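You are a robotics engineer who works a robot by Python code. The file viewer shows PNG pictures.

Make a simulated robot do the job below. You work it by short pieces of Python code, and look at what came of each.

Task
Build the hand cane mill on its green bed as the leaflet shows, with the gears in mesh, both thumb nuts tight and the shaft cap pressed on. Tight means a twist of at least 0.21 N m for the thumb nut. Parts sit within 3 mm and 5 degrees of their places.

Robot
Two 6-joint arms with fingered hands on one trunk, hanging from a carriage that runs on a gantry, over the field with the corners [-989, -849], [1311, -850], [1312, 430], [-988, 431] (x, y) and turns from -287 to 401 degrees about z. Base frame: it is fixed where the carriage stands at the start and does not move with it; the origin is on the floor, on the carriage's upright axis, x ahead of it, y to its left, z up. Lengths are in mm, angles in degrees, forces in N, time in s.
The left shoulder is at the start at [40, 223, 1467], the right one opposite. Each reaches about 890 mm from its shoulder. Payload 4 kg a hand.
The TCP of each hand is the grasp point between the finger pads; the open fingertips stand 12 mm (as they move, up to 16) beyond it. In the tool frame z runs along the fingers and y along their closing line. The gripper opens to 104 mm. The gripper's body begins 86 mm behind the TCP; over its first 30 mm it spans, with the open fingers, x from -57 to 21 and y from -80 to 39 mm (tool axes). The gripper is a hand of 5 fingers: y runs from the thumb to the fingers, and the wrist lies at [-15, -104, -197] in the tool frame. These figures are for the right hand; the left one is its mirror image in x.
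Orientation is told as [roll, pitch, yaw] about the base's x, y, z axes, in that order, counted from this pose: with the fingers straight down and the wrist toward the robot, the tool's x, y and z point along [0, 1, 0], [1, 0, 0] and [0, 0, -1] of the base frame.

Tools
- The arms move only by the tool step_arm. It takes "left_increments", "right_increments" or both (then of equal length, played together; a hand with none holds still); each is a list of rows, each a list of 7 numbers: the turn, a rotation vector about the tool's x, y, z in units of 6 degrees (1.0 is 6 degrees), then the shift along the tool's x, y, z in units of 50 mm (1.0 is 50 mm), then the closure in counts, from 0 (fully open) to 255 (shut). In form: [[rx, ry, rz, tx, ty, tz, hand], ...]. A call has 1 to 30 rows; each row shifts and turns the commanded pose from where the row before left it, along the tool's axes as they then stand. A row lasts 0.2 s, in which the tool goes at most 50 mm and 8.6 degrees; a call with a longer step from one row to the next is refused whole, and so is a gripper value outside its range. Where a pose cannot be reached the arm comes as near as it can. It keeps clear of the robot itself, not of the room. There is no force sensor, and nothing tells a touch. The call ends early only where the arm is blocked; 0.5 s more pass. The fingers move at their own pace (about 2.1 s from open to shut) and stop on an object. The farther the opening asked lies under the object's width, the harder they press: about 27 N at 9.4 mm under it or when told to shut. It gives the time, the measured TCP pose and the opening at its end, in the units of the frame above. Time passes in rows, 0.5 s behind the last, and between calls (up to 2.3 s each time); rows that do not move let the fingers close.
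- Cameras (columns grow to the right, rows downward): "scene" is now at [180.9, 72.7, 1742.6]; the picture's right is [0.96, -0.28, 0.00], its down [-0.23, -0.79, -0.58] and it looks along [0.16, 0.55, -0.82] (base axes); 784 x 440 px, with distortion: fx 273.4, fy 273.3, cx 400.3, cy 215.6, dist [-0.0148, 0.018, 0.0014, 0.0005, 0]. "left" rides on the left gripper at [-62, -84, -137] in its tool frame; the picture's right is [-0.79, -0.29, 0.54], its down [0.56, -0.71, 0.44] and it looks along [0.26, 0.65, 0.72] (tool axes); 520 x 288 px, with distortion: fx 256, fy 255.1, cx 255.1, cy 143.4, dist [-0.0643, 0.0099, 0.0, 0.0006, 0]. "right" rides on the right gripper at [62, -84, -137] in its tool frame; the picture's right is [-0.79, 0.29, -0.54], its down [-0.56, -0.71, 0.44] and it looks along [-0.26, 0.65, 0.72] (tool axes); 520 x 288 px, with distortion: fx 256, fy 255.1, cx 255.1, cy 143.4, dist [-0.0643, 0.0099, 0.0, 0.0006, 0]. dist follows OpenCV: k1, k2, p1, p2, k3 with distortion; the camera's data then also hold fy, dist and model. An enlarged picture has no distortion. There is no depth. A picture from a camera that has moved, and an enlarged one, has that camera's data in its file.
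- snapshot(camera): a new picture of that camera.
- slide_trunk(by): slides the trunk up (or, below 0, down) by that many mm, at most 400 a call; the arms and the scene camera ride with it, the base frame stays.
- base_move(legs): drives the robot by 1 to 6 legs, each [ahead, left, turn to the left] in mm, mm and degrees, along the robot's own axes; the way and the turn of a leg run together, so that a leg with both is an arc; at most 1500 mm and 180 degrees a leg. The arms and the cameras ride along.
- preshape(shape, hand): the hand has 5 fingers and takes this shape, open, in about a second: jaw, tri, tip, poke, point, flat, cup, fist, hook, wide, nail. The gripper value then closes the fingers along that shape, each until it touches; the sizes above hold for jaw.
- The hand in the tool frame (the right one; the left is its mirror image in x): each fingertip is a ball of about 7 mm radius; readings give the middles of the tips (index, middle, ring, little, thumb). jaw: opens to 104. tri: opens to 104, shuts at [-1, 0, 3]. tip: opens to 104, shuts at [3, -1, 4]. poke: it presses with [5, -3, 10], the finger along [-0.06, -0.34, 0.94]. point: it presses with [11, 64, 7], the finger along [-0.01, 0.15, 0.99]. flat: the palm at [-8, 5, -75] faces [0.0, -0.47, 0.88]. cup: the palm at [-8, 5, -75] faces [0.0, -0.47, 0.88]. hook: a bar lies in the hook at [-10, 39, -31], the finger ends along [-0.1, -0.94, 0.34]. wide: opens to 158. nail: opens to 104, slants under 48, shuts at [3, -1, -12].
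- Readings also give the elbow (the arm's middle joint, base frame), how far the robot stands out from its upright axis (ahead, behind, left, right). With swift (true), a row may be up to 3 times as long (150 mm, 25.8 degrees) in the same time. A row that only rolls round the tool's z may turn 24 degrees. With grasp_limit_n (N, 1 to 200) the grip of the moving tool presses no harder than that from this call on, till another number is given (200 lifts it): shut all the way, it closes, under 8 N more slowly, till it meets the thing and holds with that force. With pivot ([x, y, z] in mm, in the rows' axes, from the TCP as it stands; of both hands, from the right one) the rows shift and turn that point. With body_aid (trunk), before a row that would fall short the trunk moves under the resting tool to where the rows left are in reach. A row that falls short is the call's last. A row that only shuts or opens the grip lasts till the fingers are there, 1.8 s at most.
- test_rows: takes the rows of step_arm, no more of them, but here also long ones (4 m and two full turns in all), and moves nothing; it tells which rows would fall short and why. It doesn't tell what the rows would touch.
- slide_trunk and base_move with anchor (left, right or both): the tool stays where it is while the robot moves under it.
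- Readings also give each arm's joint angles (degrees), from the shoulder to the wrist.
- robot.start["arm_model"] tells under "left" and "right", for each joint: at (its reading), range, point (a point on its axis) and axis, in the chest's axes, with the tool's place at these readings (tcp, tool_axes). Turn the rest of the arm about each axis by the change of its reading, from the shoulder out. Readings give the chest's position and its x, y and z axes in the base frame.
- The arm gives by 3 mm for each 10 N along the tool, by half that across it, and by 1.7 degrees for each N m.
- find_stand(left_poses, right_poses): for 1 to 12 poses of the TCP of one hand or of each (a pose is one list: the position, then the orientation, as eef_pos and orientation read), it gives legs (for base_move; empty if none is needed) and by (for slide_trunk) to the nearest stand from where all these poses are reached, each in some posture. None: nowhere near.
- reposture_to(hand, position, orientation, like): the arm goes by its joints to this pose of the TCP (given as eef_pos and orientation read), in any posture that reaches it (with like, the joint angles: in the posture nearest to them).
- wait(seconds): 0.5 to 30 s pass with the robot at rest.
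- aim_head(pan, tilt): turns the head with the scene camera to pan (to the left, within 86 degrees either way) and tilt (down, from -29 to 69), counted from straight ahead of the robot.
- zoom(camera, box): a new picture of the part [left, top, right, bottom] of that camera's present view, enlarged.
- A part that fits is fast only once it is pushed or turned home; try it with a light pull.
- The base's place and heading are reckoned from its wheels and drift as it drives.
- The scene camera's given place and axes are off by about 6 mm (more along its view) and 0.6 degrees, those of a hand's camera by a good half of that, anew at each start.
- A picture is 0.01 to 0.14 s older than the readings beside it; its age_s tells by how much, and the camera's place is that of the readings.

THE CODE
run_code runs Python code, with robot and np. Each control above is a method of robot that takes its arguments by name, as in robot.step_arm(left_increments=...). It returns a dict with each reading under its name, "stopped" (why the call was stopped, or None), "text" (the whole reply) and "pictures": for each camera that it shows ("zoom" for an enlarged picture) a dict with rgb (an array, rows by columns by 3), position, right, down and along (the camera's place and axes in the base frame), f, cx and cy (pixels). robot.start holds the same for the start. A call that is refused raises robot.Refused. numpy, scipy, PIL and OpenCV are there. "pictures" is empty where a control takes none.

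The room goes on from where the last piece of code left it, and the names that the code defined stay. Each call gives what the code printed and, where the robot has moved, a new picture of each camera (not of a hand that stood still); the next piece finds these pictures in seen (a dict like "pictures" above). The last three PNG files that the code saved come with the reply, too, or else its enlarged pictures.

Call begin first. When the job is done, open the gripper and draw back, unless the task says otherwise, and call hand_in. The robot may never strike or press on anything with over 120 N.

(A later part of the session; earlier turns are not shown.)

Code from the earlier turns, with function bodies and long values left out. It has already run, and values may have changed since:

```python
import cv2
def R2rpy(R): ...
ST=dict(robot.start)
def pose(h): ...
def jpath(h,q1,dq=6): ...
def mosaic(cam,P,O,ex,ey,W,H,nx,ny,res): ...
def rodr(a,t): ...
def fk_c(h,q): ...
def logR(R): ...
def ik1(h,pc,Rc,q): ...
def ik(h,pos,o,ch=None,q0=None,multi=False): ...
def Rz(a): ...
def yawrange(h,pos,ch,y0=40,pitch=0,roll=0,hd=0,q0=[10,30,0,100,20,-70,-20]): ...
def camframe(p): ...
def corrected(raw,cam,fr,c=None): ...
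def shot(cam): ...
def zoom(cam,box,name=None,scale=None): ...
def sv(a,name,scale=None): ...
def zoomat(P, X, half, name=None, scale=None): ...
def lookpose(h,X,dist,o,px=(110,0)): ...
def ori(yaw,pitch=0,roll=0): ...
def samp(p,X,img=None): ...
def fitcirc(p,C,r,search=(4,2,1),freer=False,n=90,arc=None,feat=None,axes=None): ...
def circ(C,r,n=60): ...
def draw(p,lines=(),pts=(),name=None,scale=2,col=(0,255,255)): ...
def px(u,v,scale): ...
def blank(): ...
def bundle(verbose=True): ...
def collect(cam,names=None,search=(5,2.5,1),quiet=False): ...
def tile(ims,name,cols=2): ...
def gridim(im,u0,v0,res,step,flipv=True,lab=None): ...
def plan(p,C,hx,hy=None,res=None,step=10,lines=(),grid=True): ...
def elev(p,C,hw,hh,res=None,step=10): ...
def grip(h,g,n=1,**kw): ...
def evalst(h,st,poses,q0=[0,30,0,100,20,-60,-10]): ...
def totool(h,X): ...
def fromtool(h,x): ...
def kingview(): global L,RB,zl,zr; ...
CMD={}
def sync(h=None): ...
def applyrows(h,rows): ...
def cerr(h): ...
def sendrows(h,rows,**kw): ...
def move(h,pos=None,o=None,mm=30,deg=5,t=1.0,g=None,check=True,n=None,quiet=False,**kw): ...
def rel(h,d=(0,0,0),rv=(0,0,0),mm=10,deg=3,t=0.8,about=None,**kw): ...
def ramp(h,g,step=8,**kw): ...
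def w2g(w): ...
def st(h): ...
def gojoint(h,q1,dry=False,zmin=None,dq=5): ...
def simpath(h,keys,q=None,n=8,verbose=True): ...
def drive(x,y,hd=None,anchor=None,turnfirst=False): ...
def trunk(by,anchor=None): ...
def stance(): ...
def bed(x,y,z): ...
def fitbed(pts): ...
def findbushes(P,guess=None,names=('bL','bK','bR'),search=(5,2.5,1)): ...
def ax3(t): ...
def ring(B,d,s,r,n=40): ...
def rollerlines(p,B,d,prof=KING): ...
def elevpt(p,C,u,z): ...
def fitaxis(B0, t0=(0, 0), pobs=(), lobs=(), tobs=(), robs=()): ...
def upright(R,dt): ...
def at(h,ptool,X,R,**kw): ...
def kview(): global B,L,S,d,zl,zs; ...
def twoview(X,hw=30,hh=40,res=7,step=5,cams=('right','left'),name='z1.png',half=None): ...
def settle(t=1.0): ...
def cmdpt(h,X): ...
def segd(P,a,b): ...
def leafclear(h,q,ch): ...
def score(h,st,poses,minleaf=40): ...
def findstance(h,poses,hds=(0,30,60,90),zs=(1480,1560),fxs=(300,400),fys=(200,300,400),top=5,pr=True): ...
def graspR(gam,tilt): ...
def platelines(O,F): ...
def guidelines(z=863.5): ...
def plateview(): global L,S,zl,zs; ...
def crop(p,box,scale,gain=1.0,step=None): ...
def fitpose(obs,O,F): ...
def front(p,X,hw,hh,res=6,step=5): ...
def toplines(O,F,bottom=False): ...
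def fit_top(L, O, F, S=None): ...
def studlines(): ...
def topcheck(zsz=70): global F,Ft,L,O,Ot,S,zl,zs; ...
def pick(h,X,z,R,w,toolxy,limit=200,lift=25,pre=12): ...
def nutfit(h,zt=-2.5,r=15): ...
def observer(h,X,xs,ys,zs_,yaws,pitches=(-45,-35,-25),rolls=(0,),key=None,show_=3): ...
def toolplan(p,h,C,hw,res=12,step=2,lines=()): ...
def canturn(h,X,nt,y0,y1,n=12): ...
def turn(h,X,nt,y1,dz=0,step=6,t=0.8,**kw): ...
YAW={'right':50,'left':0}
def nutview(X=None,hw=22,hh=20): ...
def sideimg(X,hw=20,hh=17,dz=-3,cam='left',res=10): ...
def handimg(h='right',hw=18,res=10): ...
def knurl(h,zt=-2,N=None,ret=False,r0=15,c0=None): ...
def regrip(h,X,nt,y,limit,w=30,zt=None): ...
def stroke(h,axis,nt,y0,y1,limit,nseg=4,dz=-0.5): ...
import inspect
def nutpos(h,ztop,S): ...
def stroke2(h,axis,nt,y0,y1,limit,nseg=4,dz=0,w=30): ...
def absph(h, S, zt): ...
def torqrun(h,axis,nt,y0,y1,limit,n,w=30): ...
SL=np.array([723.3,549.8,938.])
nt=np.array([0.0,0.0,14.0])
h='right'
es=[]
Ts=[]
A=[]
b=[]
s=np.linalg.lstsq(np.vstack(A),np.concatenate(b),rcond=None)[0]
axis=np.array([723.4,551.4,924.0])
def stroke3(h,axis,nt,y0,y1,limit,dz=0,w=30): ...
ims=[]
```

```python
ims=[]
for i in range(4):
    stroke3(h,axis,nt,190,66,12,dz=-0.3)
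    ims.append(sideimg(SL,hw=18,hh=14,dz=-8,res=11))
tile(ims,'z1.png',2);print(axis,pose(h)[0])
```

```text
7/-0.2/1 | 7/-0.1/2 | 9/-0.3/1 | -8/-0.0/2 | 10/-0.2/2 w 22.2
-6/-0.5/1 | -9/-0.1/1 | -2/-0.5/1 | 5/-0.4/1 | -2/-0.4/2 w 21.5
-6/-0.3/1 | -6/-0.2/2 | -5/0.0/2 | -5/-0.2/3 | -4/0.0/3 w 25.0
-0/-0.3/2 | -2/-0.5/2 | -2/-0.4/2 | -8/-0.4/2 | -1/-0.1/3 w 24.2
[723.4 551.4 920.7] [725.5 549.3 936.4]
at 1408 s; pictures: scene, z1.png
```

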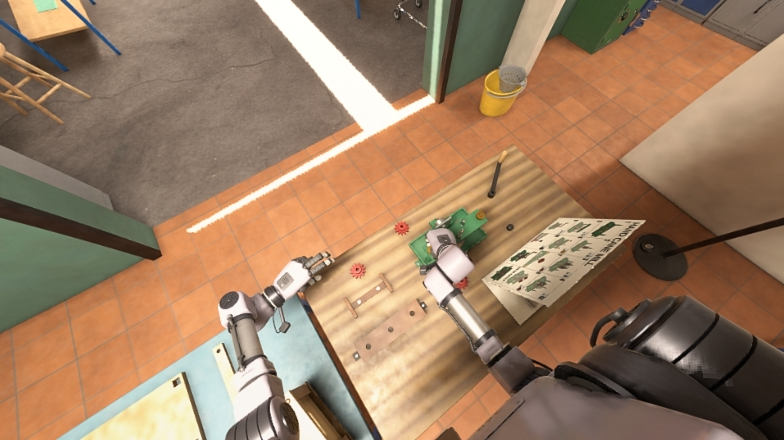

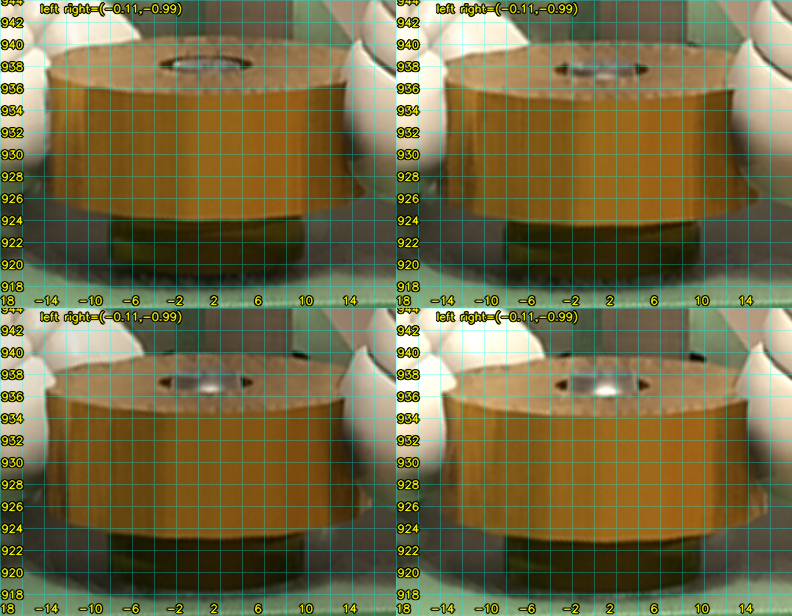

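```python
axis[2]=921.0
stroke2(h,axis,nt,150,78,20,nseg=12,dz=0)
tile([sideimg(SL,hw=18,hh=14,dz=-8,res=11),handimg()],'z1.png',2)
```

```text
resync [-0.4  0.4  2.4]
150: ph 5.0 (0.04) ye -0.4 w 18.1 e [-1. -0. -0.] c [-1.  -0.2]
144: ph 6.1 (0.06) ye -0.3 w 17.8 e [-2. -0. -0.] c [0.1 2.8]
138: ph -2.9 (0.07) ye -0.1 w 17.8 e [-1. -0. -0.] c [-0.9 -0.8]
132: ph -2.5 (0.07) ye 0.2 w 18.3 e [-1.  0. -1.] c [-1.6  0.1]
126: ph -2.4 (0.07) ye 0.1 w 18.3 e [ 0. -1. -1.] c [-0.6  1.8]
120: ph -2.6 (0.06) ye 0.3 w 18.3 e [ 1. -1. -1.] c [-0.2  1.3]
114: ph -3.3 (0.07) ye 0.1 w 18.3 e [ 1. -1. -1.] c [-1.2  1.7]
108: ph -5.7 (0.06) ye 0.3 w 18.3 e [ 1.  1. -2.] c [-0.1  0.1]
102: ph 9.8 (0.05) ye -0.2 w 18.4 e [ 0. -1. -1.] c [-1.5  1.1]
96: ph 1.2 (0.03) ye -0.2 w 17.3 e [-1. -0. -1.] c [-2.6  1.8]
90: ph 5.2 (0.06) ye -0.2 w 17.5 e [-1. -1. -1.] c [1.8 2.1]
84: ph -8.5 (0.06) ye -0.0 w 18.5 e [-3. -0. -1.] c [-3.4  1.4]
78: ph 8.3 (0.05) ye 0.3 w 18.5 e [-3. -0. -1.] c [-3.5  1.4]
at 1437 s; pictures: scene, right, z1.png
```

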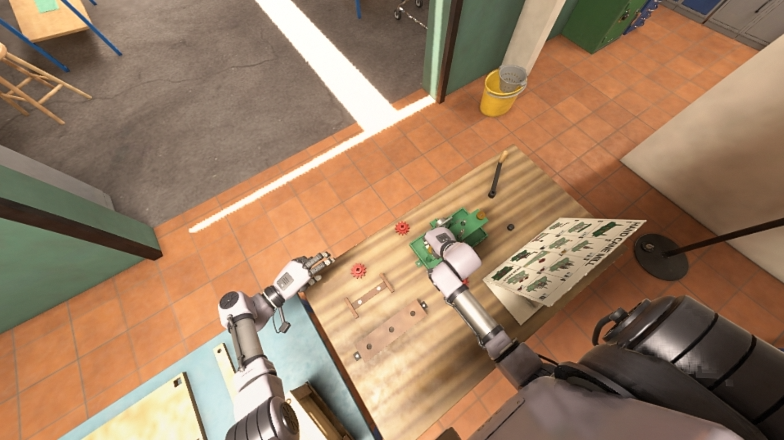

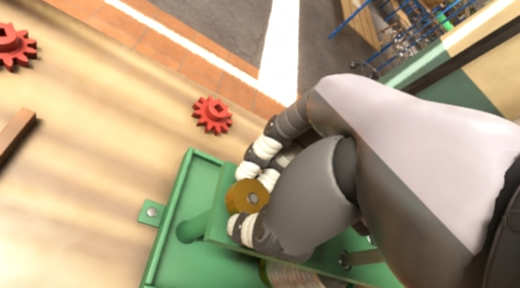

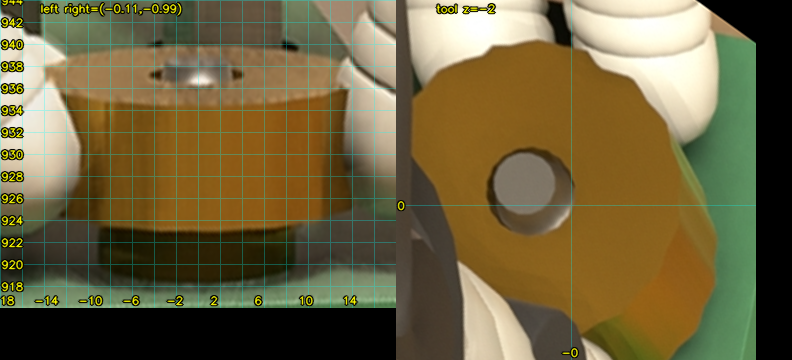

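```python
def absph(h,S,zt):
    P=shot(h);X=np.array([S[0],S[1],zt]);zq=zoomat(P,X,24);R=pose(h)[1]
    C,r,q=fitcirc(zq,X,14.9,search=(3,1.5,.8),axes=(R[:,0],R[:,1]),arc=(-30,200))
    k=knurl(h,N=18,c0=totool(h,C));return round(float(k[0]),1),round(float(k[1]),2)
torqrun(h,axis,nt,130,82,200,8)
torqrun(h,axis,nt,130,82,200,8)
torqrun(h,axis,nt,130,82,0,8)
sv(sideimg(SL,hw=18,hh=14,dz=-8,res=11),'z1.png')
```

```text
big [ 7.6 -3.  -1.8]
limit 200 ph0 (-1.2, 0.07) ye [ 0.   0.3  0.2 -0.1  0.3  0.7  0.6  0. ] mean 0.29 w [22. 20. 20. 20. 19. 20. 20. 19.] e [3. 2. 2. 3. 4. 4. 5. 8.]
big [-5.6  5.9  0.4]
limit 200 ph0 (6.4, 0.06) ye [ 0.2 -0.   0.1  0.6 -0.2 -0.2 -0.3] mean 0.00 w [21. 21. 21. 21. 11.  7.  6.] e [3. 4. 4. 3. 6. 7. 8.]
resync [-0.6  0.5 -2.3]
limit 0 ph0 (7.5, 0.07) ye [-0.2 -0.4 -0.2 -0.1 -0.5 -0.1 -0.5 -0.1] mean -0.27 w [46. 46. 46. 46. 46. 46. 46. 46.] e [2. 2. 2. 2. 1. 1. 1. 2.]
at 1493 s; pictures: scene, right, z1.png
```

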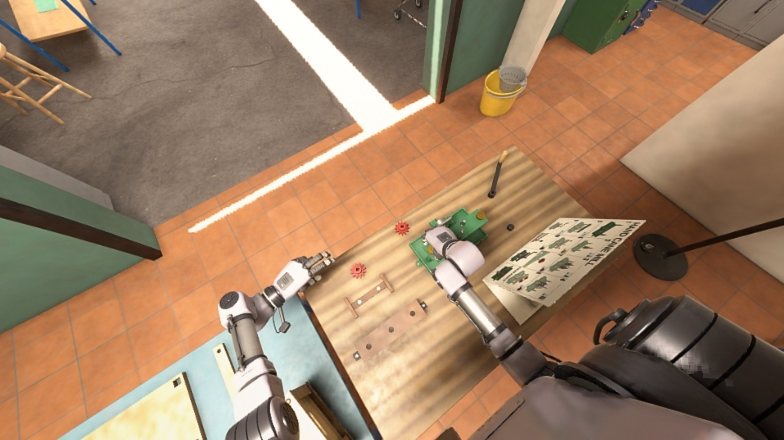

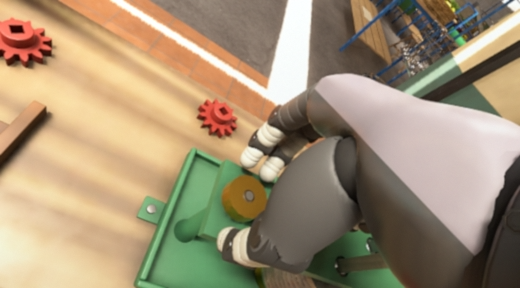

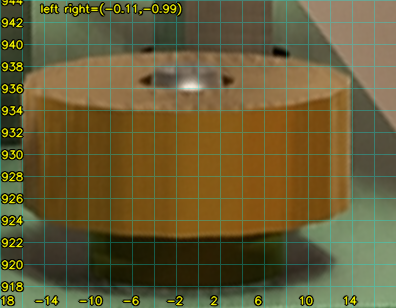

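```python
torqrun(h,axis,nt,130,95,200,7)
ramp(h,w2g(44),16);settle(.3);turn(h,axis,nt,130,step=8,t=0.9);print(absph(h,axis,937),cerr(h))
blank()
```

```text
limit 200 ph0 (7.3, 0.07) ye [-0.2  0.1  0.2  0.3  0.6  0.6  0.3] mean 0.35 w [22. 21. 21. 20. 20. 20. 20.] e [3. 3. 3. 3. 3. 3. 3.]
(-6.7, 0.06) (array([0.1, 0. , 2.1]), array([-0.1, -0.1, -0.6]))
at 1516 s; pictures: scene, right, blank.png
```

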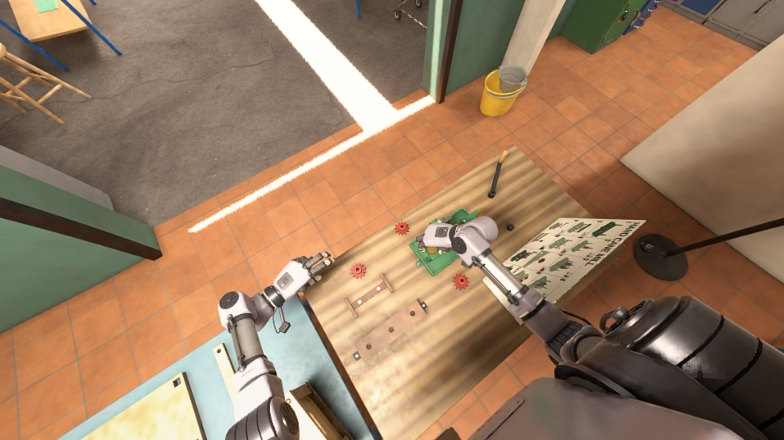

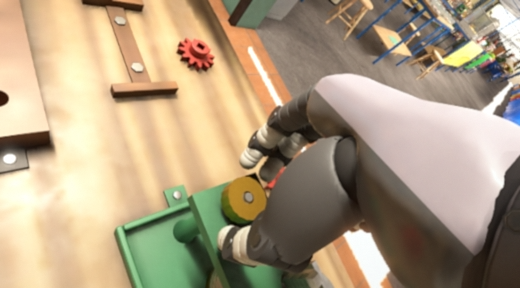

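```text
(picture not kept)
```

```python
rel(h,[0,0,95],mm=15,t=.3);sync('left');rel('left',[-25,0,30],mm=10)
drive(662,187)
rel('left',[0,0,-30],mm=10)
axis=np.array([939.4,550.5,921.3]);YAW['right']=130
at(h,nt,axis+[0,0,95],ori(130),mm=10,t=.3);at(h,nt,axis+[0,0,20],ori(130),mm=15,t=.8)
P=shot(h);X=np.array([939.4,550.5,937]);zq=zoomat(P,X,24);R=pose(h)[1]
C,r,q=fitcirc(zq,X,14.9,search=(3,1.5,.8),axes=(R[:,0],R[:,1]),arc=(-30,200));print(C,q,totool(h,C),cerr(h))
sv(plan(zq,X,22,res=10,step=5),'z1.png')
```

```text
err left [ 0.3 -2.3  1.7] [ 0.1  0.  -0. ]
base [669.5, 187.9, 90.4] chest [668.6, 188.2, 1539.5]
err left [-0.7 -2.5  0.8] [ 0.  -0.1  0.1]
err right [-3.1  0.9  1.6] [ 0.1 -0.1  0. ]
err right [-2.8  0.2  2.2] [ 0.1 -0.1  0. ]
[940.9 551.7 937. ] 1.0 [-3.9 -2.  20.5] (array([-2.8,  0.2,  2.2]), array([ 0.1, -0.1,  0. ]))
at 1530 s; pictures: scene, right, left, z1.png
```

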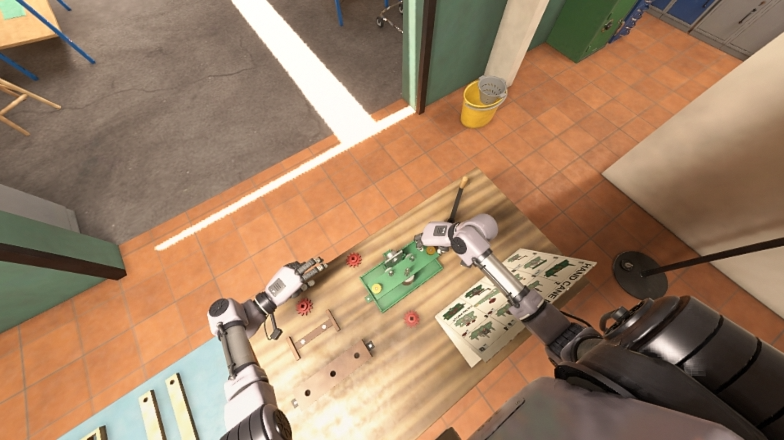

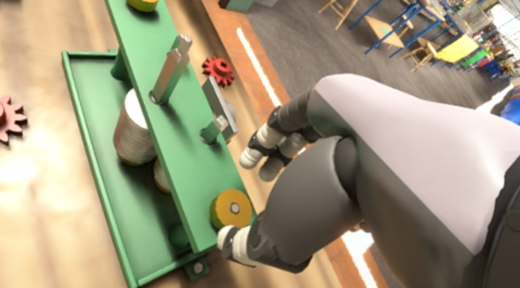

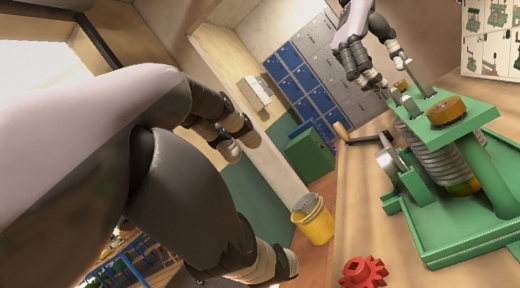

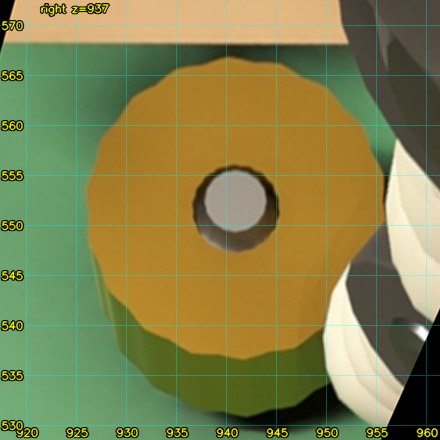

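```python
CMD[h]=(CMD[h][0]+np.array([-2.9,0.5,1.9]),CMD[h][1])
axis=np.array([940.9,551.5,921.3])
at(h,nt,axis+[0,0,15],ori(130),mm=5,t=.2);at(h,nt,axis,ori(130),mm=5,t=.8)
for i in range(3): torqrun(h,axis,nt,130,90,200,8)
ramp(h,w2g(44),16);settle(.3);turn(h,axis,nt,130,step=8,t=0.9);print(absph(h,axis,937),cerr(h))
blank()
```

```text
err right [ 2.5  0.2 -2.7] [-0.  -0.1  0. ]
resync [ 2.4  0.3 -2.7]
limit 200 ph0 (7.0, 0.07) ye [0.4 0.3 0.5 0.8 0.7 0.8 0.8 0.4] mean 0.61 w [19. 19. 18. 17. 16. 17. 17. 17.] e [2. 5. 6. 5. 6. 6. 5. 5.]
limit 200 ph0 (6.8, 0.08) ye [0.2 0.5 0.4 0.8 0.9 1.1 0.5 0.5] mean 0.67 w [21. 21. 20. 20. 20. 20. 20. 20.] e [3. 3. 3. 4. 4. 4. 4. 1.]
resync [-1.1 -0.1  3.1]
big [ 6.9 -1.6 -1.9]
limit 200 ph0 (-4.6, 0.07) ye [0.2 0.4 0.5 0.4 0.5 0.7 0.9] mean 0.57 w [20. 20. 20. 18. 18. 17. 18.] e [2. 2. 3. 6. 7. 5. 7.]
(-4.4, 0.07) (array([ 0.2,  0.4, -2.4]), array([ 0.2, -0.1, -0. ]))
at 1598 s; pictures: scene, right, blank.png
```

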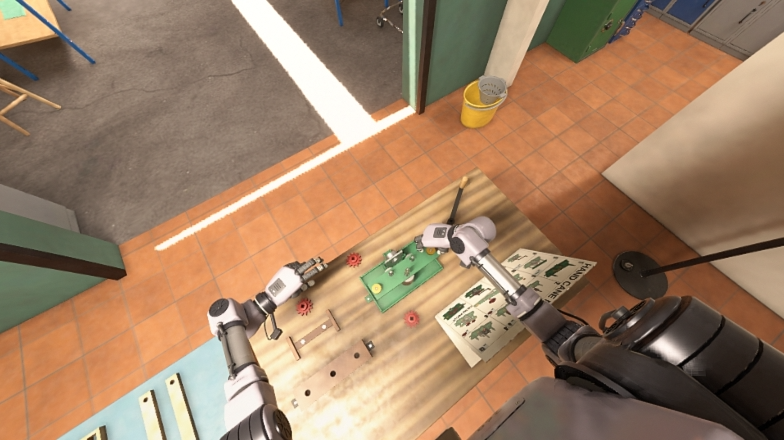

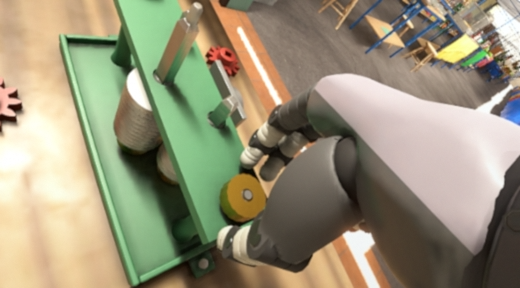

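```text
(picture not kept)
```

```python
rel(h,[0,0,100],mm=15,t=.3);sync(h)
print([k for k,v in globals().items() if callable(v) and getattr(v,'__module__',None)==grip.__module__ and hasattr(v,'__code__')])
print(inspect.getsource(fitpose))
move(h,[900,590,1030],ori(110),mm=15,t=1.0)
P=shot(h)
ims=[]
for X in ([790,566,946],[832.8,536,970],[875.5,566.3,946]):
    zq=zoomat(P,np.array(X,float),16);ims.append(plan(zq,X,14,res=14,step=2))
tile(ims,'z1.png',3)
```

```text
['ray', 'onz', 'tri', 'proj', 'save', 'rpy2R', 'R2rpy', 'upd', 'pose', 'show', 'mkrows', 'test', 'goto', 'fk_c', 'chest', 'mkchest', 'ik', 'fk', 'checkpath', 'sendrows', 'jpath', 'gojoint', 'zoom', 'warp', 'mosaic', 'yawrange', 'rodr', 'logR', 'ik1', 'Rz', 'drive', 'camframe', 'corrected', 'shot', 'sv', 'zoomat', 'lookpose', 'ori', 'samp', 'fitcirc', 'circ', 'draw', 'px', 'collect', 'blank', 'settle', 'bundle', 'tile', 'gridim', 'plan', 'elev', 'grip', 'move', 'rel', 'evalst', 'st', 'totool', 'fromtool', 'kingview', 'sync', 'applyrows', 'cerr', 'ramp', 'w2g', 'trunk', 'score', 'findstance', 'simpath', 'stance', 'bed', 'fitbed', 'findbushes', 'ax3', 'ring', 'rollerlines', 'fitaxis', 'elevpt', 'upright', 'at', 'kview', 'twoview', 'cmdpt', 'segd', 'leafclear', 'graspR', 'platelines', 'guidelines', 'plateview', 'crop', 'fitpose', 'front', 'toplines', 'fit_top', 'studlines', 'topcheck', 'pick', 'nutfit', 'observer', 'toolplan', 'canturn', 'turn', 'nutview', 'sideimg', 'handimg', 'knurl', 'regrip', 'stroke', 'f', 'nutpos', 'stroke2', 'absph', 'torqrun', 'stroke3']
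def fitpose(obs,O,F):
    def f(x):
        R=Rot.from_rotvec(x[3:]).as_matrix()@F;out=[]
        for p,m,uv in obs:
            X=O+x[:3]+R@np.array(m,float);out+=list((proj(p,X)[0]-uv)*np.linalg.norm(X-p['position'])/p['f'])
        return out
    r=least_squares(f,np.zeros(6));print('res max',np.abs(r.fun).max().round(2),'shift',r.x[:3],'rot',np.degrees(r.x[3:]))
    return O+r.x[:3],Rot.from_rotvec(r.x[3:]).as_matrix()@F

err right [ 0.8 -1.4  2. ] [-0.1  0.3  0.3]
at 1602 s; pictures: scene, right, z1.png
```

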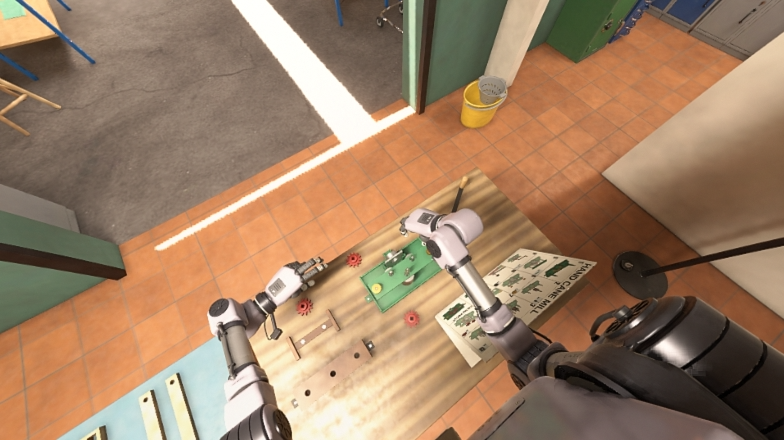

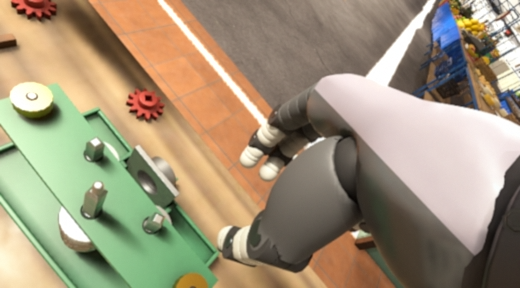

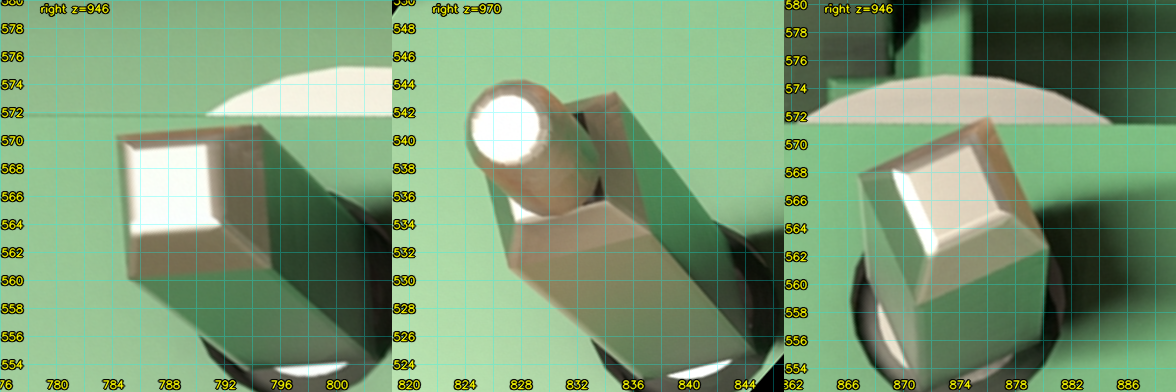

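```python
bK=np.array([832.6,535.8]);bL=np.array([789.8,565.8]);bR=np.array([875.3,565.9])
G1=np.array([770.5,419,824.]);G2=np.array([720,700,824.]);G3=np.array([490,660,824.])
for nm,G,sts in (('g1',G1,[(450,150,90,1540),(500,150,90,1540),(450,187,90,1540),(500,187,90,1540),(540,150,90,1540)]),('g2',G2,[(450,187,90,1540),(450,260,90,1540),(450,320,90,1540)]),('g3',G3,[(200,260,90,1540),(230,300,90,1540)])):
    for s in sts:
        print(nm,s,[round(score('right',s,[(G+[0,0,200],ori(y)),(G,ori(y))])[0]) for y in (75,90,105,120,135,150)])
for s in [(500,150,90,1540),(500,187,90,1540),(540,187,90,1540),(570,187,90,1540)]:
    for nm,b in (('K',bK),('L',bL),('R',bR)):
        print(nm,s,[round(score('right',s,[(np.r_[b,1040],ori(y)),(np.r_[b,940],ori(y))])[0]) for y in (60,75,90,105,120,135,150,180)])
```

```text
g1 (450, 150, 90, 1540) [11, -3, -21, -28, -21, -7]
g1 (500, 150, 90, 1540) [10, -4, -24, -32, -26, -14]
g1 (450, 187, 90, 1540) [8, -2, -19, -24, -16, -5]
g1 (500, 187, 90, 1540) [7, -3, -22, -29, -22, -9]
g1 (540, 150, 90, 1540) [3, -6, -25, -34, -29, -17]
g2 (450, 187, 90, 1540) [9, 15, 19, 14, -1, -1]
g2 (450, 260, 90, 1540) [14, 20, 25, 27, 27, 21]
g2 (450, 320, 90, 1540) [15, 21, 26, 27, 29, 32]
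g3 (200, 260, 90, 1540) [16, 22, 26, 28, 29, 28]
g3 (230, 300, 90, 1540) [14, 20, 24, 24, 26, 29]
K (500, 150, 90, 1540) [25, 28, 27, 27, 28, 31, 35, 20]
L (500, 150, 90, 1540) [16, 21, 26, 29, 30, 33, 35, 15]
R (500, 150, 90, 1540) [31, 33, 33, 33, 34, 36, 37, 18]
K (500, 187, 90, 1540) [25, 23, 22, 22, 23, 26, 29, 24]
L (500, 187, 90, 1540) [16, 21, 25, 24, 25, 27, 30, 18]
R (500, 187, 90, 1540) [30, 28, 28, 28, 30, 32, 34, 22]
K (540, 187, 90, 1540) [16, 22, 21, 20, 21, 23, 26, 21]
L (540, 187, 90, 1540) [6, 11, 18, 24, 24, 26, 29, 14]
R (540, 187, 90, 1540) [26, 27, 26, 26, 27, 30, 34, 21]
K (570, 187, 90, 1540) [8, 14, 21, 20, 20, 22, 24, 18]
L (570, 187, 90, 1540) [-1, 4, 10, 17, 24, 25, 28, 12]
R (570, 187, 90, 1540) [19, 24, 25, 25, 26, 28, 32, 19]
at 1602 s; pictures: none, as the robot has not moved
```

```python
sync('left');rel('left',[0,0,35],mm=10,quiet=True)
move(h,[930,600,1050],ori(110),mm=15,t=.3,quiet=True)
drive(460,240)
def gearfit(P,X,zt=824,name=None,zteeth=None):
    zteeth=zt-12 if zteeth is None else zteeth
    X=np.array([X[0],X[1],zt],float);zq=zoomat(P,X+[0,0,-6],40)
    C,r,q=fitcirc(zq,X,13.75,search=(6,3,1.2,.8),freer=False)
    C,r,q=fitcirc(zq,C,13.75,search=(.8,),freer=True)
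    th=np.radians(np.arange(0,360,1.));U=np.c_[np.cos(th),np.sin(th),0*th]
    # square hole
    best=None
    def sq(x):
        a=np.radians(x[2]);out=0
        for k in range(4):
            n=np.array([np.cos(a+k*np.pi/2),np.sin(a+k*np.pi/2),0]);t=np.array([-n[1],n[0],0]);pts=C+np.r_[x[:2],0]+n*x[3]+t*np.linspace(-4.8,4.8,17)[:,None]
            out+=np.linalg.norm(np.nan_to_num(samp(zq,pts+n*.25)-samp(zq,pts-n*.25)).mean(0))**.5
        return -out
    x0=min([[0,0,a,5.75] for a in np.arange(0,90,1.)],key=sq)
    from scipy.optimize import minimize
    x=minimize(sq,x0,method='Nelder-Mead',options=dict(initial_simplex=np.array(x0)+np.r_[np.zeros((1,4)),np.diag([.3,.3,1.5,.15])])).x
    a=x[2]%90
    if name is not None or True:
        n=np.array([[np.cos(np.radians(a+45+90*k)),np.sin(np.radians(a+45+90*k)),0] for k in range(5)])
        im=plan(zq,C,34,res=7,step=10,lines=[C+np.r_[x[:2],0]+n*x[3]*2**.5,C+U*r])
    print('hub',np.round(C,1),'r %.2f q %.2f'%(r,q),'hole off',np.round(x[:2],2),'a %.1f half %.2f'%(a,x[3]))
    return C,a,im
move(h,[740,690,1040],ori(110),mm=15,t=.2,quiet=True);move(h,[745,700,930],ori(110),mm=15,t=1.0,quiet=True)
P=shot(h);C2,a2,im=gearfit(P,[720,700]);sv(im,'z1.png')
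```

```text
base [460.7, 240.3, 90.2] chest [460.3, 240.7, 1540.1]
hub [722.  702.1 824. ] r 14.15 q 0.27 hole off [-0.2  0. ] a 65.5 half 5.75
at 1615 s; pictures: scene, right, left, z1.png
```

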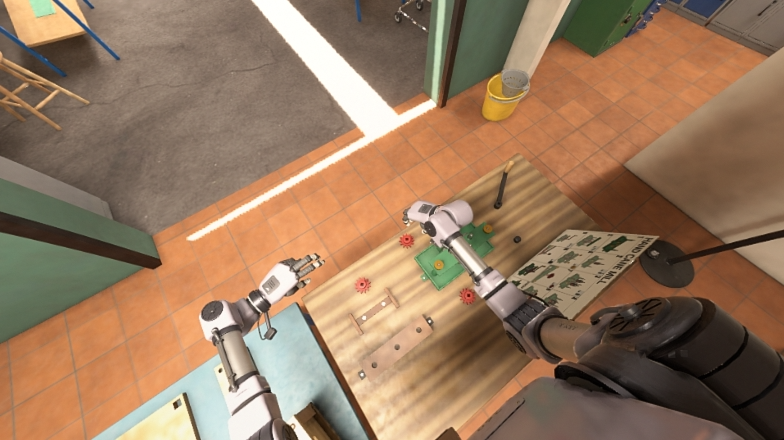

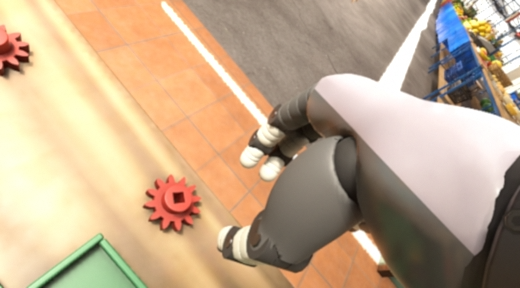

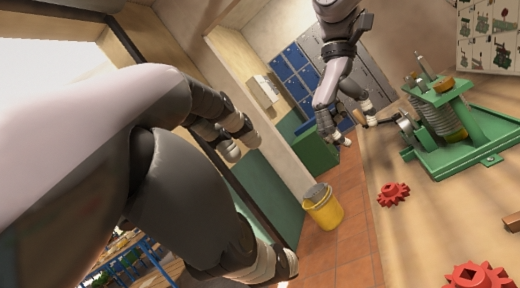

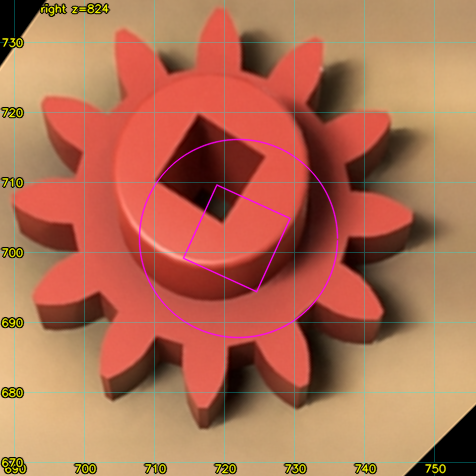

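```python
P=shot(h);C2,a2,im=gearfit(P,[718,712])
Pl=shot('left');zl=zoomat(Pl,np.array([718,712,815.]),40);im2=elev(zl,[718,712,815],36,30,res=7,step=5)
zq=zoomat(Pl,np.array([490,660,815.]),45)
tile([im,im2],'z1.png',2)
```

```text
hub [718.2 711.9 824. ] r 13.81 q 0.67 hole off [-0.1  0.1] a 57.4 half 5.68
at 1615 s; pictures: z1.png
```

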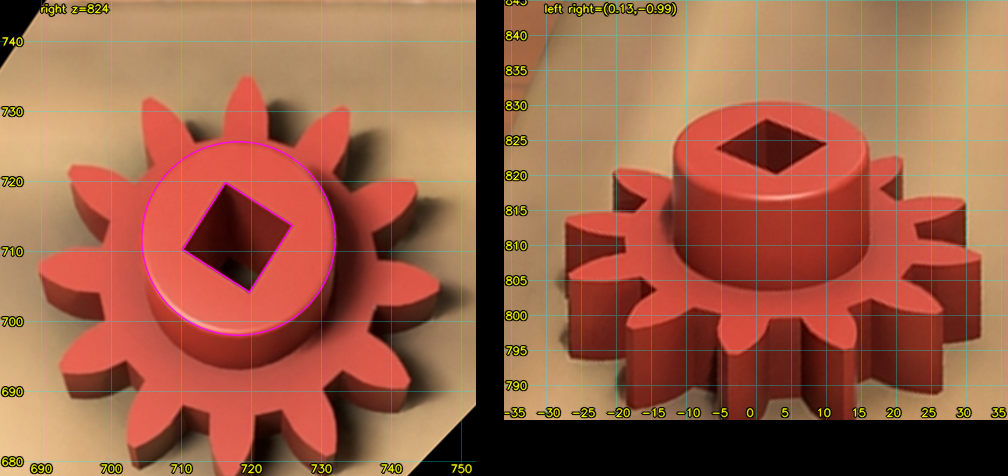

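```python
print(score('right',stance(),[(np.r_[C2[:2],930],ori(145)),(C2,ori(145))])[0])
ramp(h,w2g(44),8)
move(h,[718.2,711.5,990],ori(110),mm=15,t=0,quiet=True)
move(h,[718.2,711.5,990],ori(145),mm=15,t=0,quiet=True)
move(h,[718.2,711.5,846],ori(145),mm=15,t=1.0,quiet=True)
P=shot(h);C2,a2,im=gearfit(P,C2);print(totool(h,C2),cerr(h))
Pl=shot('left');zl=zoomat(Pl,np.array([718,712,830.]),45);im2=elev(zl,[718,712,830],40,34,res=7,step=5)
tile([im,im2],'z1.png',2)
```

```text
14.85
hub [721.5 706.9 824. ] r 13.52 q 0.36 hole off [0.6 0.9] a 56.5 half 5.64
[ 2.3 -4.9 24.9] (array([0.4, 0.1, 2.9]), array([ 0. , -0.3, -0.1]))
at 1622 s; pictures: scene, right, z1.png
```

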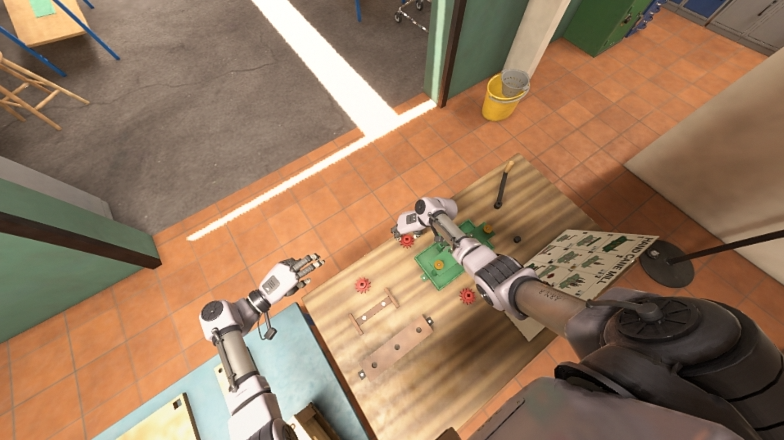

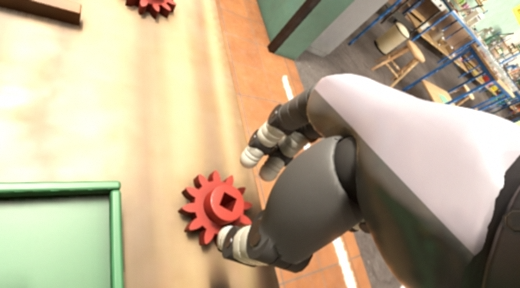

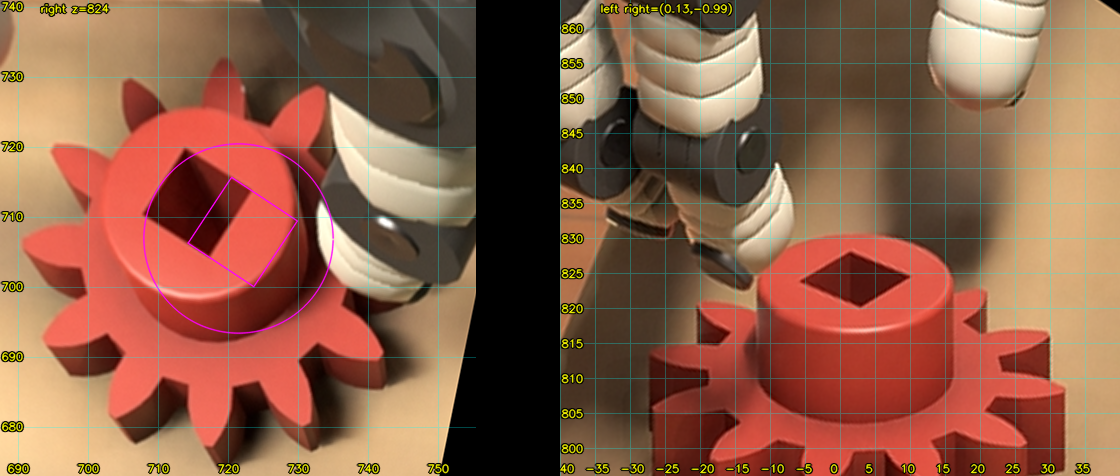

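```python
from scipy.optimize import minimize
def holefit(P,X,half=5.7,rad=10,zq=None,axes=None,hw=22,res=10,a0=None):
    X=np.array(X,float);zq=zoomat(P,X,hw*1.15) if zq is None else zq
    e1,e2=(np.array([1.,0,0]),np.array([0,1.,0])) if axes is None else axes
    g=np.arange(-rad-9,rad+9.01,.25);GX,GY=np.meshgrid(g,g)
    V=np.nan_to_num(samp(zq,X+GX[...,None]*e1+GY[...,None]*e2)).astype(np.float32);L=np.log(V[...,0]+10)
    best=(-9,)
    kg=np.arange(-9,9.01,.25);KX,KY=np.meshgrid(kg,kg)
    for a in (np.arange(0,90,3.) if a0 is None else a0+np.arange(-12,13,3.)):
        c,s=np.cos(np.radians(a)),np.sin(np.radians(a));m=np.maximum(abs(KX*c+KY*s),abs(-KX*s+KY*c))
        K=((m>half)&(m<half+1)).astype(np.float32);K/=K.sum();K2=((m<half)&(m>half-1)).astype(np.float32);K-=K2/K2.sum()
        r=cv2.matchTemplate(L,K,cv2.TM_CCORR);i,j=np.unravel_index(r.argmax(),r.shape)
        if r[i,j]>best[0]: best=(r[i,j],-rad+j*.25,-rad+i*.25,a)
    def sq(x):
        a=np.radians(x[2]);out=0
        for k in range(4):
            n=np.cos(a+k*np.pi/2)*e1+np.sin(a+k*np.pi/2)*e2;t=-np.sin(a+k*np.pi/2)*e1+np.cos(a+k*np.pi/2)*e2;pts=X+x[0]*e1+x[1]*e2+n*x[3]+t*np.linspace(-4.8,4.8,17)[:,None]
            out+=np.linalg.norm(np.nan_to_num(samp(zq,pts+n*.25)-samp(zq,pts-n*.25)).mean(0))**.5
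        return -out
    x0=np.r_[best[1:],half];x=minimize(sq,x0,method='Nelder-Mead',options=dict(initial_simplex=x0+np.r_[np.zeros((1,4)),np.diag([.2,.2,1.5,.15])])).x
    C=X+x[0]*e1+x[1]*e2;a=x[2]%90
    n=np.array([np.cos(np.radians(a+45+90*k))*e1+np.sin(np.radians(a+45+90*k))*e2 for k in range(5)])
    im=plan(zq,C,hw,res=res,step=5,lines=[C+n*x[3]*2**.5])
    return C,a,x[3],im
C2,a2,hf,im=holefit(shot(h),[717,712,824]);print(C2,a2,hf,totool(h,C2))
def gozm(h,pos,R,mm=4,n=2):
    # move and null the measured error
    move(h,pos,R,mm=mm,t=.8,quiet=True);e=cerr(h)[0]
    if np.linalg.norm(e)>1.5:
        CMD[h]=(CMD[h][0]+e*.7,CMD[h][1]);move(h,pos,R,mm=mm,t=.8,quiet=True)
gozm(h,[716.5,711.7,832],ori(145));gozm(h,[716.5,711.7,825],ori(145));st(h)
C2,a2,hf,im=holefit(shot(h),[717,712,824]);print(C2,a2,hf,totool(h,C2))
Pl=shot('left');zl=zoomat(Pl,np.array([718,712,825.]),45);im2=elev(zl,[718,712,825],40,30,res=7,step=5)
tile([im,im2],'z1.png',2)
```

```text
[715.6 712.1 824. ] 57.48022243688278 5.674050755320176 [ 1.4  2.8 24.9]
right [717.0, 712.2, 824.9] [-0.2, 0.2, 144.9] w 43.7 err [ 0.5  0.5 -0.1] [ 0.  -0.3 -0.1] tips [[8.4, 29.7, 3.8], [-10.0, 29.0, 2.7], [-0.2, -30.1, 3.0]]
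[714.9 713.1 824. ] 57.503911773755725 5.69008481279362 [0.4 2.3 0.9]
at 1627 s; pictures: scene, right, z1.png
```

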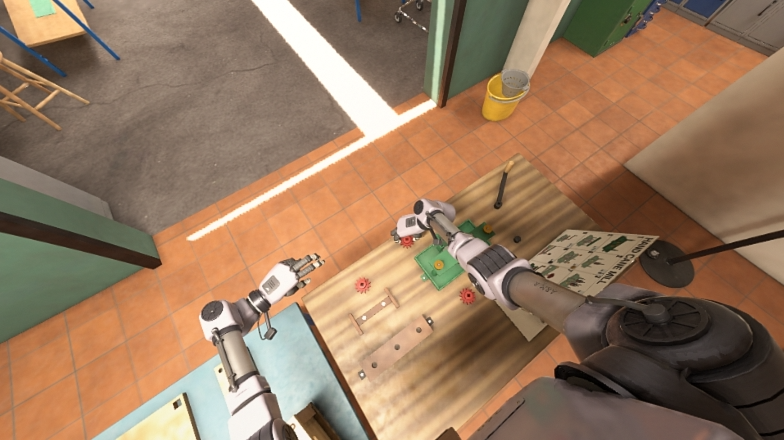

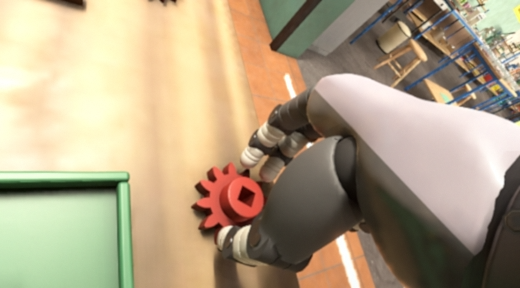

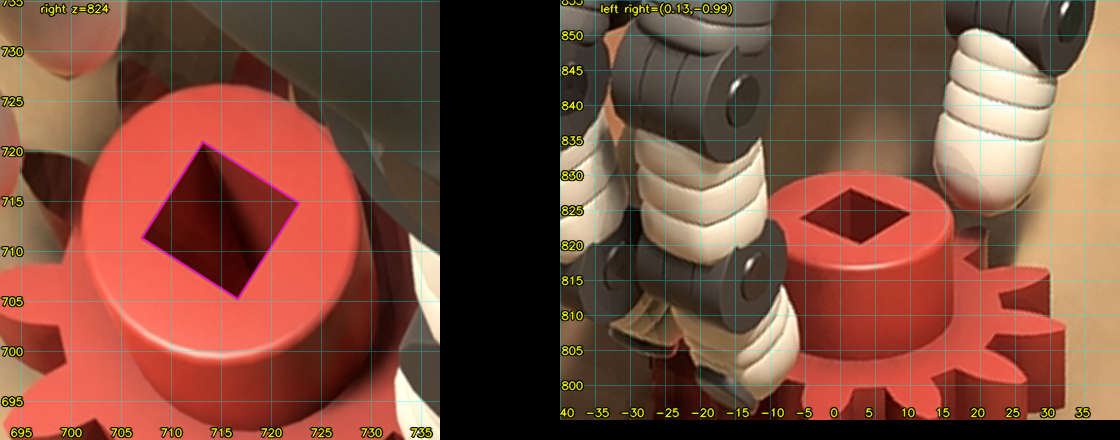

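```python
rel(h,[0,0,-1.7],mm=2,quiet=True)
ramp(h,w2g(27.5+5),10);ramp(h,w2g(27.5-6),4,grasp_limit_n=12);grip(h,255,4,grasp_limit_n=12);settle(.5);st(h)
rel(h,[0,0,25],mm=4,quiet=True);st(h)
def inhand(h,zt=-1):
    R=pose(h)[1];C,a,hf,im=holefit(shot(h),fromtool(h,[0.5,2,zt]),rad=6)
    return totool(h,C),a,hf,im
t,a,hf,im=inhand(h);print(t,a,hf)
Pl=shot('left');X=np.array([717,712,845.]);zl=zoomat(Pl,X,45);im2=elev(zl,X,40,30,res=7,step=5)
tile([im,im2],'z1.png',2)
```

```text
right [715.7, 711.7, 823.9] [-0.1, 0.2, 145.0] w 20.7 err [-0.8  0.   0.6] [-0.  -0.2  0. ] tips [[7.8, 19.1, 3.6], [-10.9, 17.2, 3.8], [-0.4, -17.2, 2.8]]
right [716.5, 711.5, 847.9] [-0.1, 0.2, 144.9] w 22.3 err [ 0.  -0.2 -0.4] [-0.  -0.2 -0.1] tips [[7.8, 19.1, 3.6], [-10.9, 17.2, 3.8], [-0.4, -17.2, 2.8]]
[-1.8  3.7 -1. ] 56.15663603556145 5.742666335028689
at 1637 s; pictures: scene, right, z1.png
```

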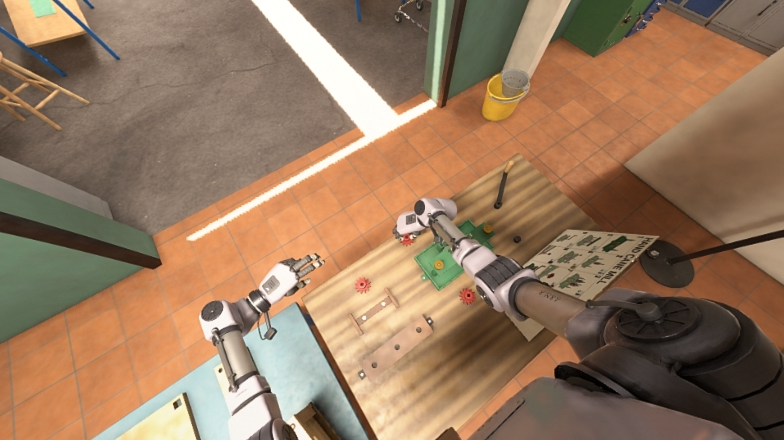

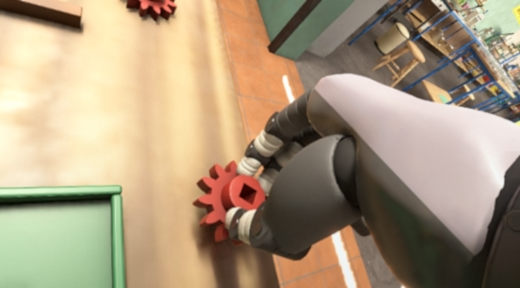

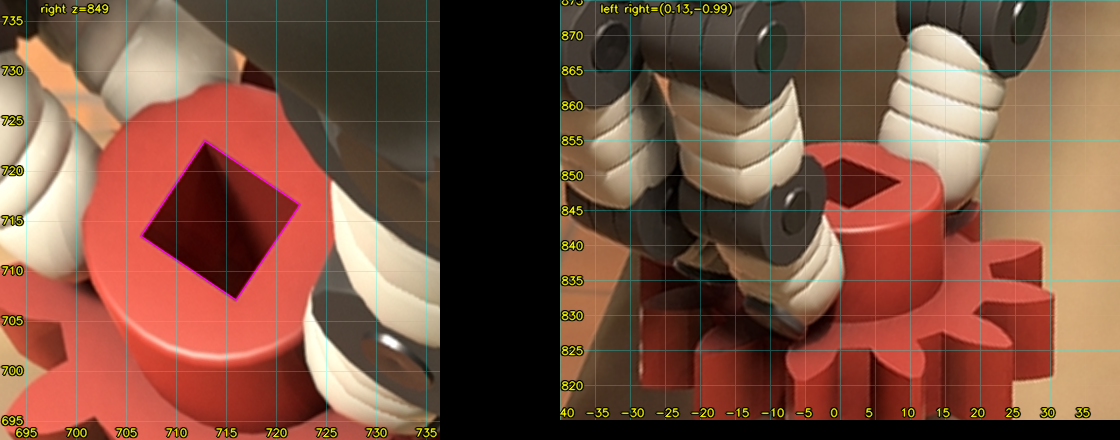

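```python
move(h,[716.5,711.7,1035],ori(145),mm=15,t=0,quiet=True)
move(h,[740,590,1035],ori(102.6),mm=15,t=.3,quiet=True)
drive(555,195)
print(pose('left')[0],R2rpy(pose('left')[1]))
b=observer('left',np.r_[bK,970],(520,560,600),(660,690,720),(1000,1020),(0,10,20),pitches=(-50,-45,-40),key=lambda a:-a['cam'][0]-a['mg'])
gt=np.array([-2.3,1.8,21.])
at(h,gt,np.r_[bK,1012],ori(102.6),mm=10,t=.8);st(h)
```

```text
base [556.9, 194.9, 89.7] chest [554.6, 196.4, 1539.6]
[ 488.1  692.9 1020.5] [  1.4 -44.6   8.7]
{'cam': array([ 478.,  580., 1071.]), 'p': array([ 600,  690, 1020]), 'o': (20, -40, 0), 'uv': array([466.,  56.]), 'q': array([ 11., -10.,   0.,  76.,  67., -67., -88.]), 'mg': np.float64(12.7)}
{'cam': array([ 478.,  550., 1051.]), 'p': array([ 600,  660, 1000]), 'o': (20, -40, 0), 'uv': array([427.,  58.]), 'q': array([  6., -10.,   0.,  77.,  68., -67., -91.]), 'mg': np.float64(12.6)}
{'cam': array([ 478.,  550., 1071.]), 'p': array([ 600,  660, 1020]), 'o': (20, -40, 0), 'uv': array([436.,  73.]), 'q': array([  5., -11.,   0.,  82.,  66., -68., -87.]), 'mg': np.float64(11.7)}
right [830.9, 534.4, 1032.9] [-0.1, 0.0, 102.6] w 21.5 err [ 0.2  0.9 -0.1] [ 0.  -0.1 -0. ] tips [[7.8, 19.1, 3.6], [-10.9, 17.2, 3.8], [0.0, -17.0, 2.6]]
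at 1648 s; pictures: scene, right, left
```

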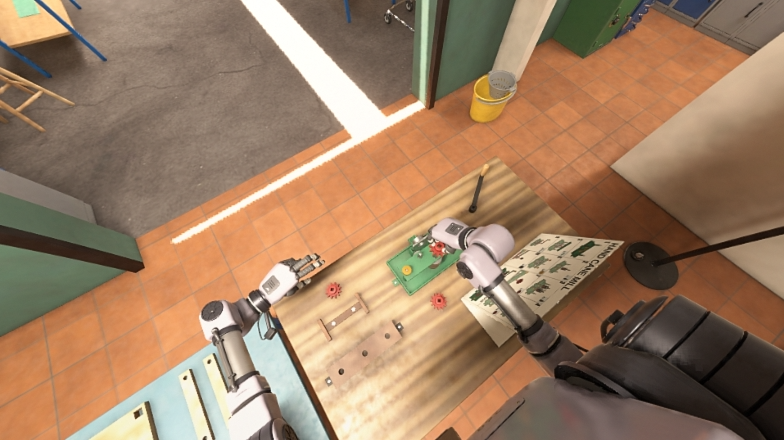

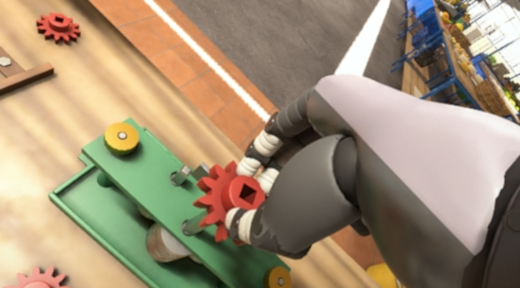

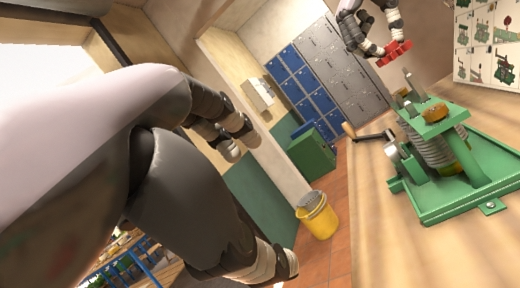

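```python
move('left',[585,690,985],ori(10,-45),mm=15,t=1.0,quiet=True);print(ST['left_joint angles'])
twoview(np.r_[bK,1005],hw=36,hh=38,res=7.5,step=5)
t,a,hf,im=inhand(h);print(t,a,hf,fromtool(h,t))
```

```text
[23.8, -4.3, 0.0, 47.6, 82.2, -74.5, -107.2]
[ 0.6  2.3 -1. ] 14.141668424246745 5.692054011749484 [ 830.   536.4 1033.9]
at 1650 s; pictures: scene, left, z1.png
```

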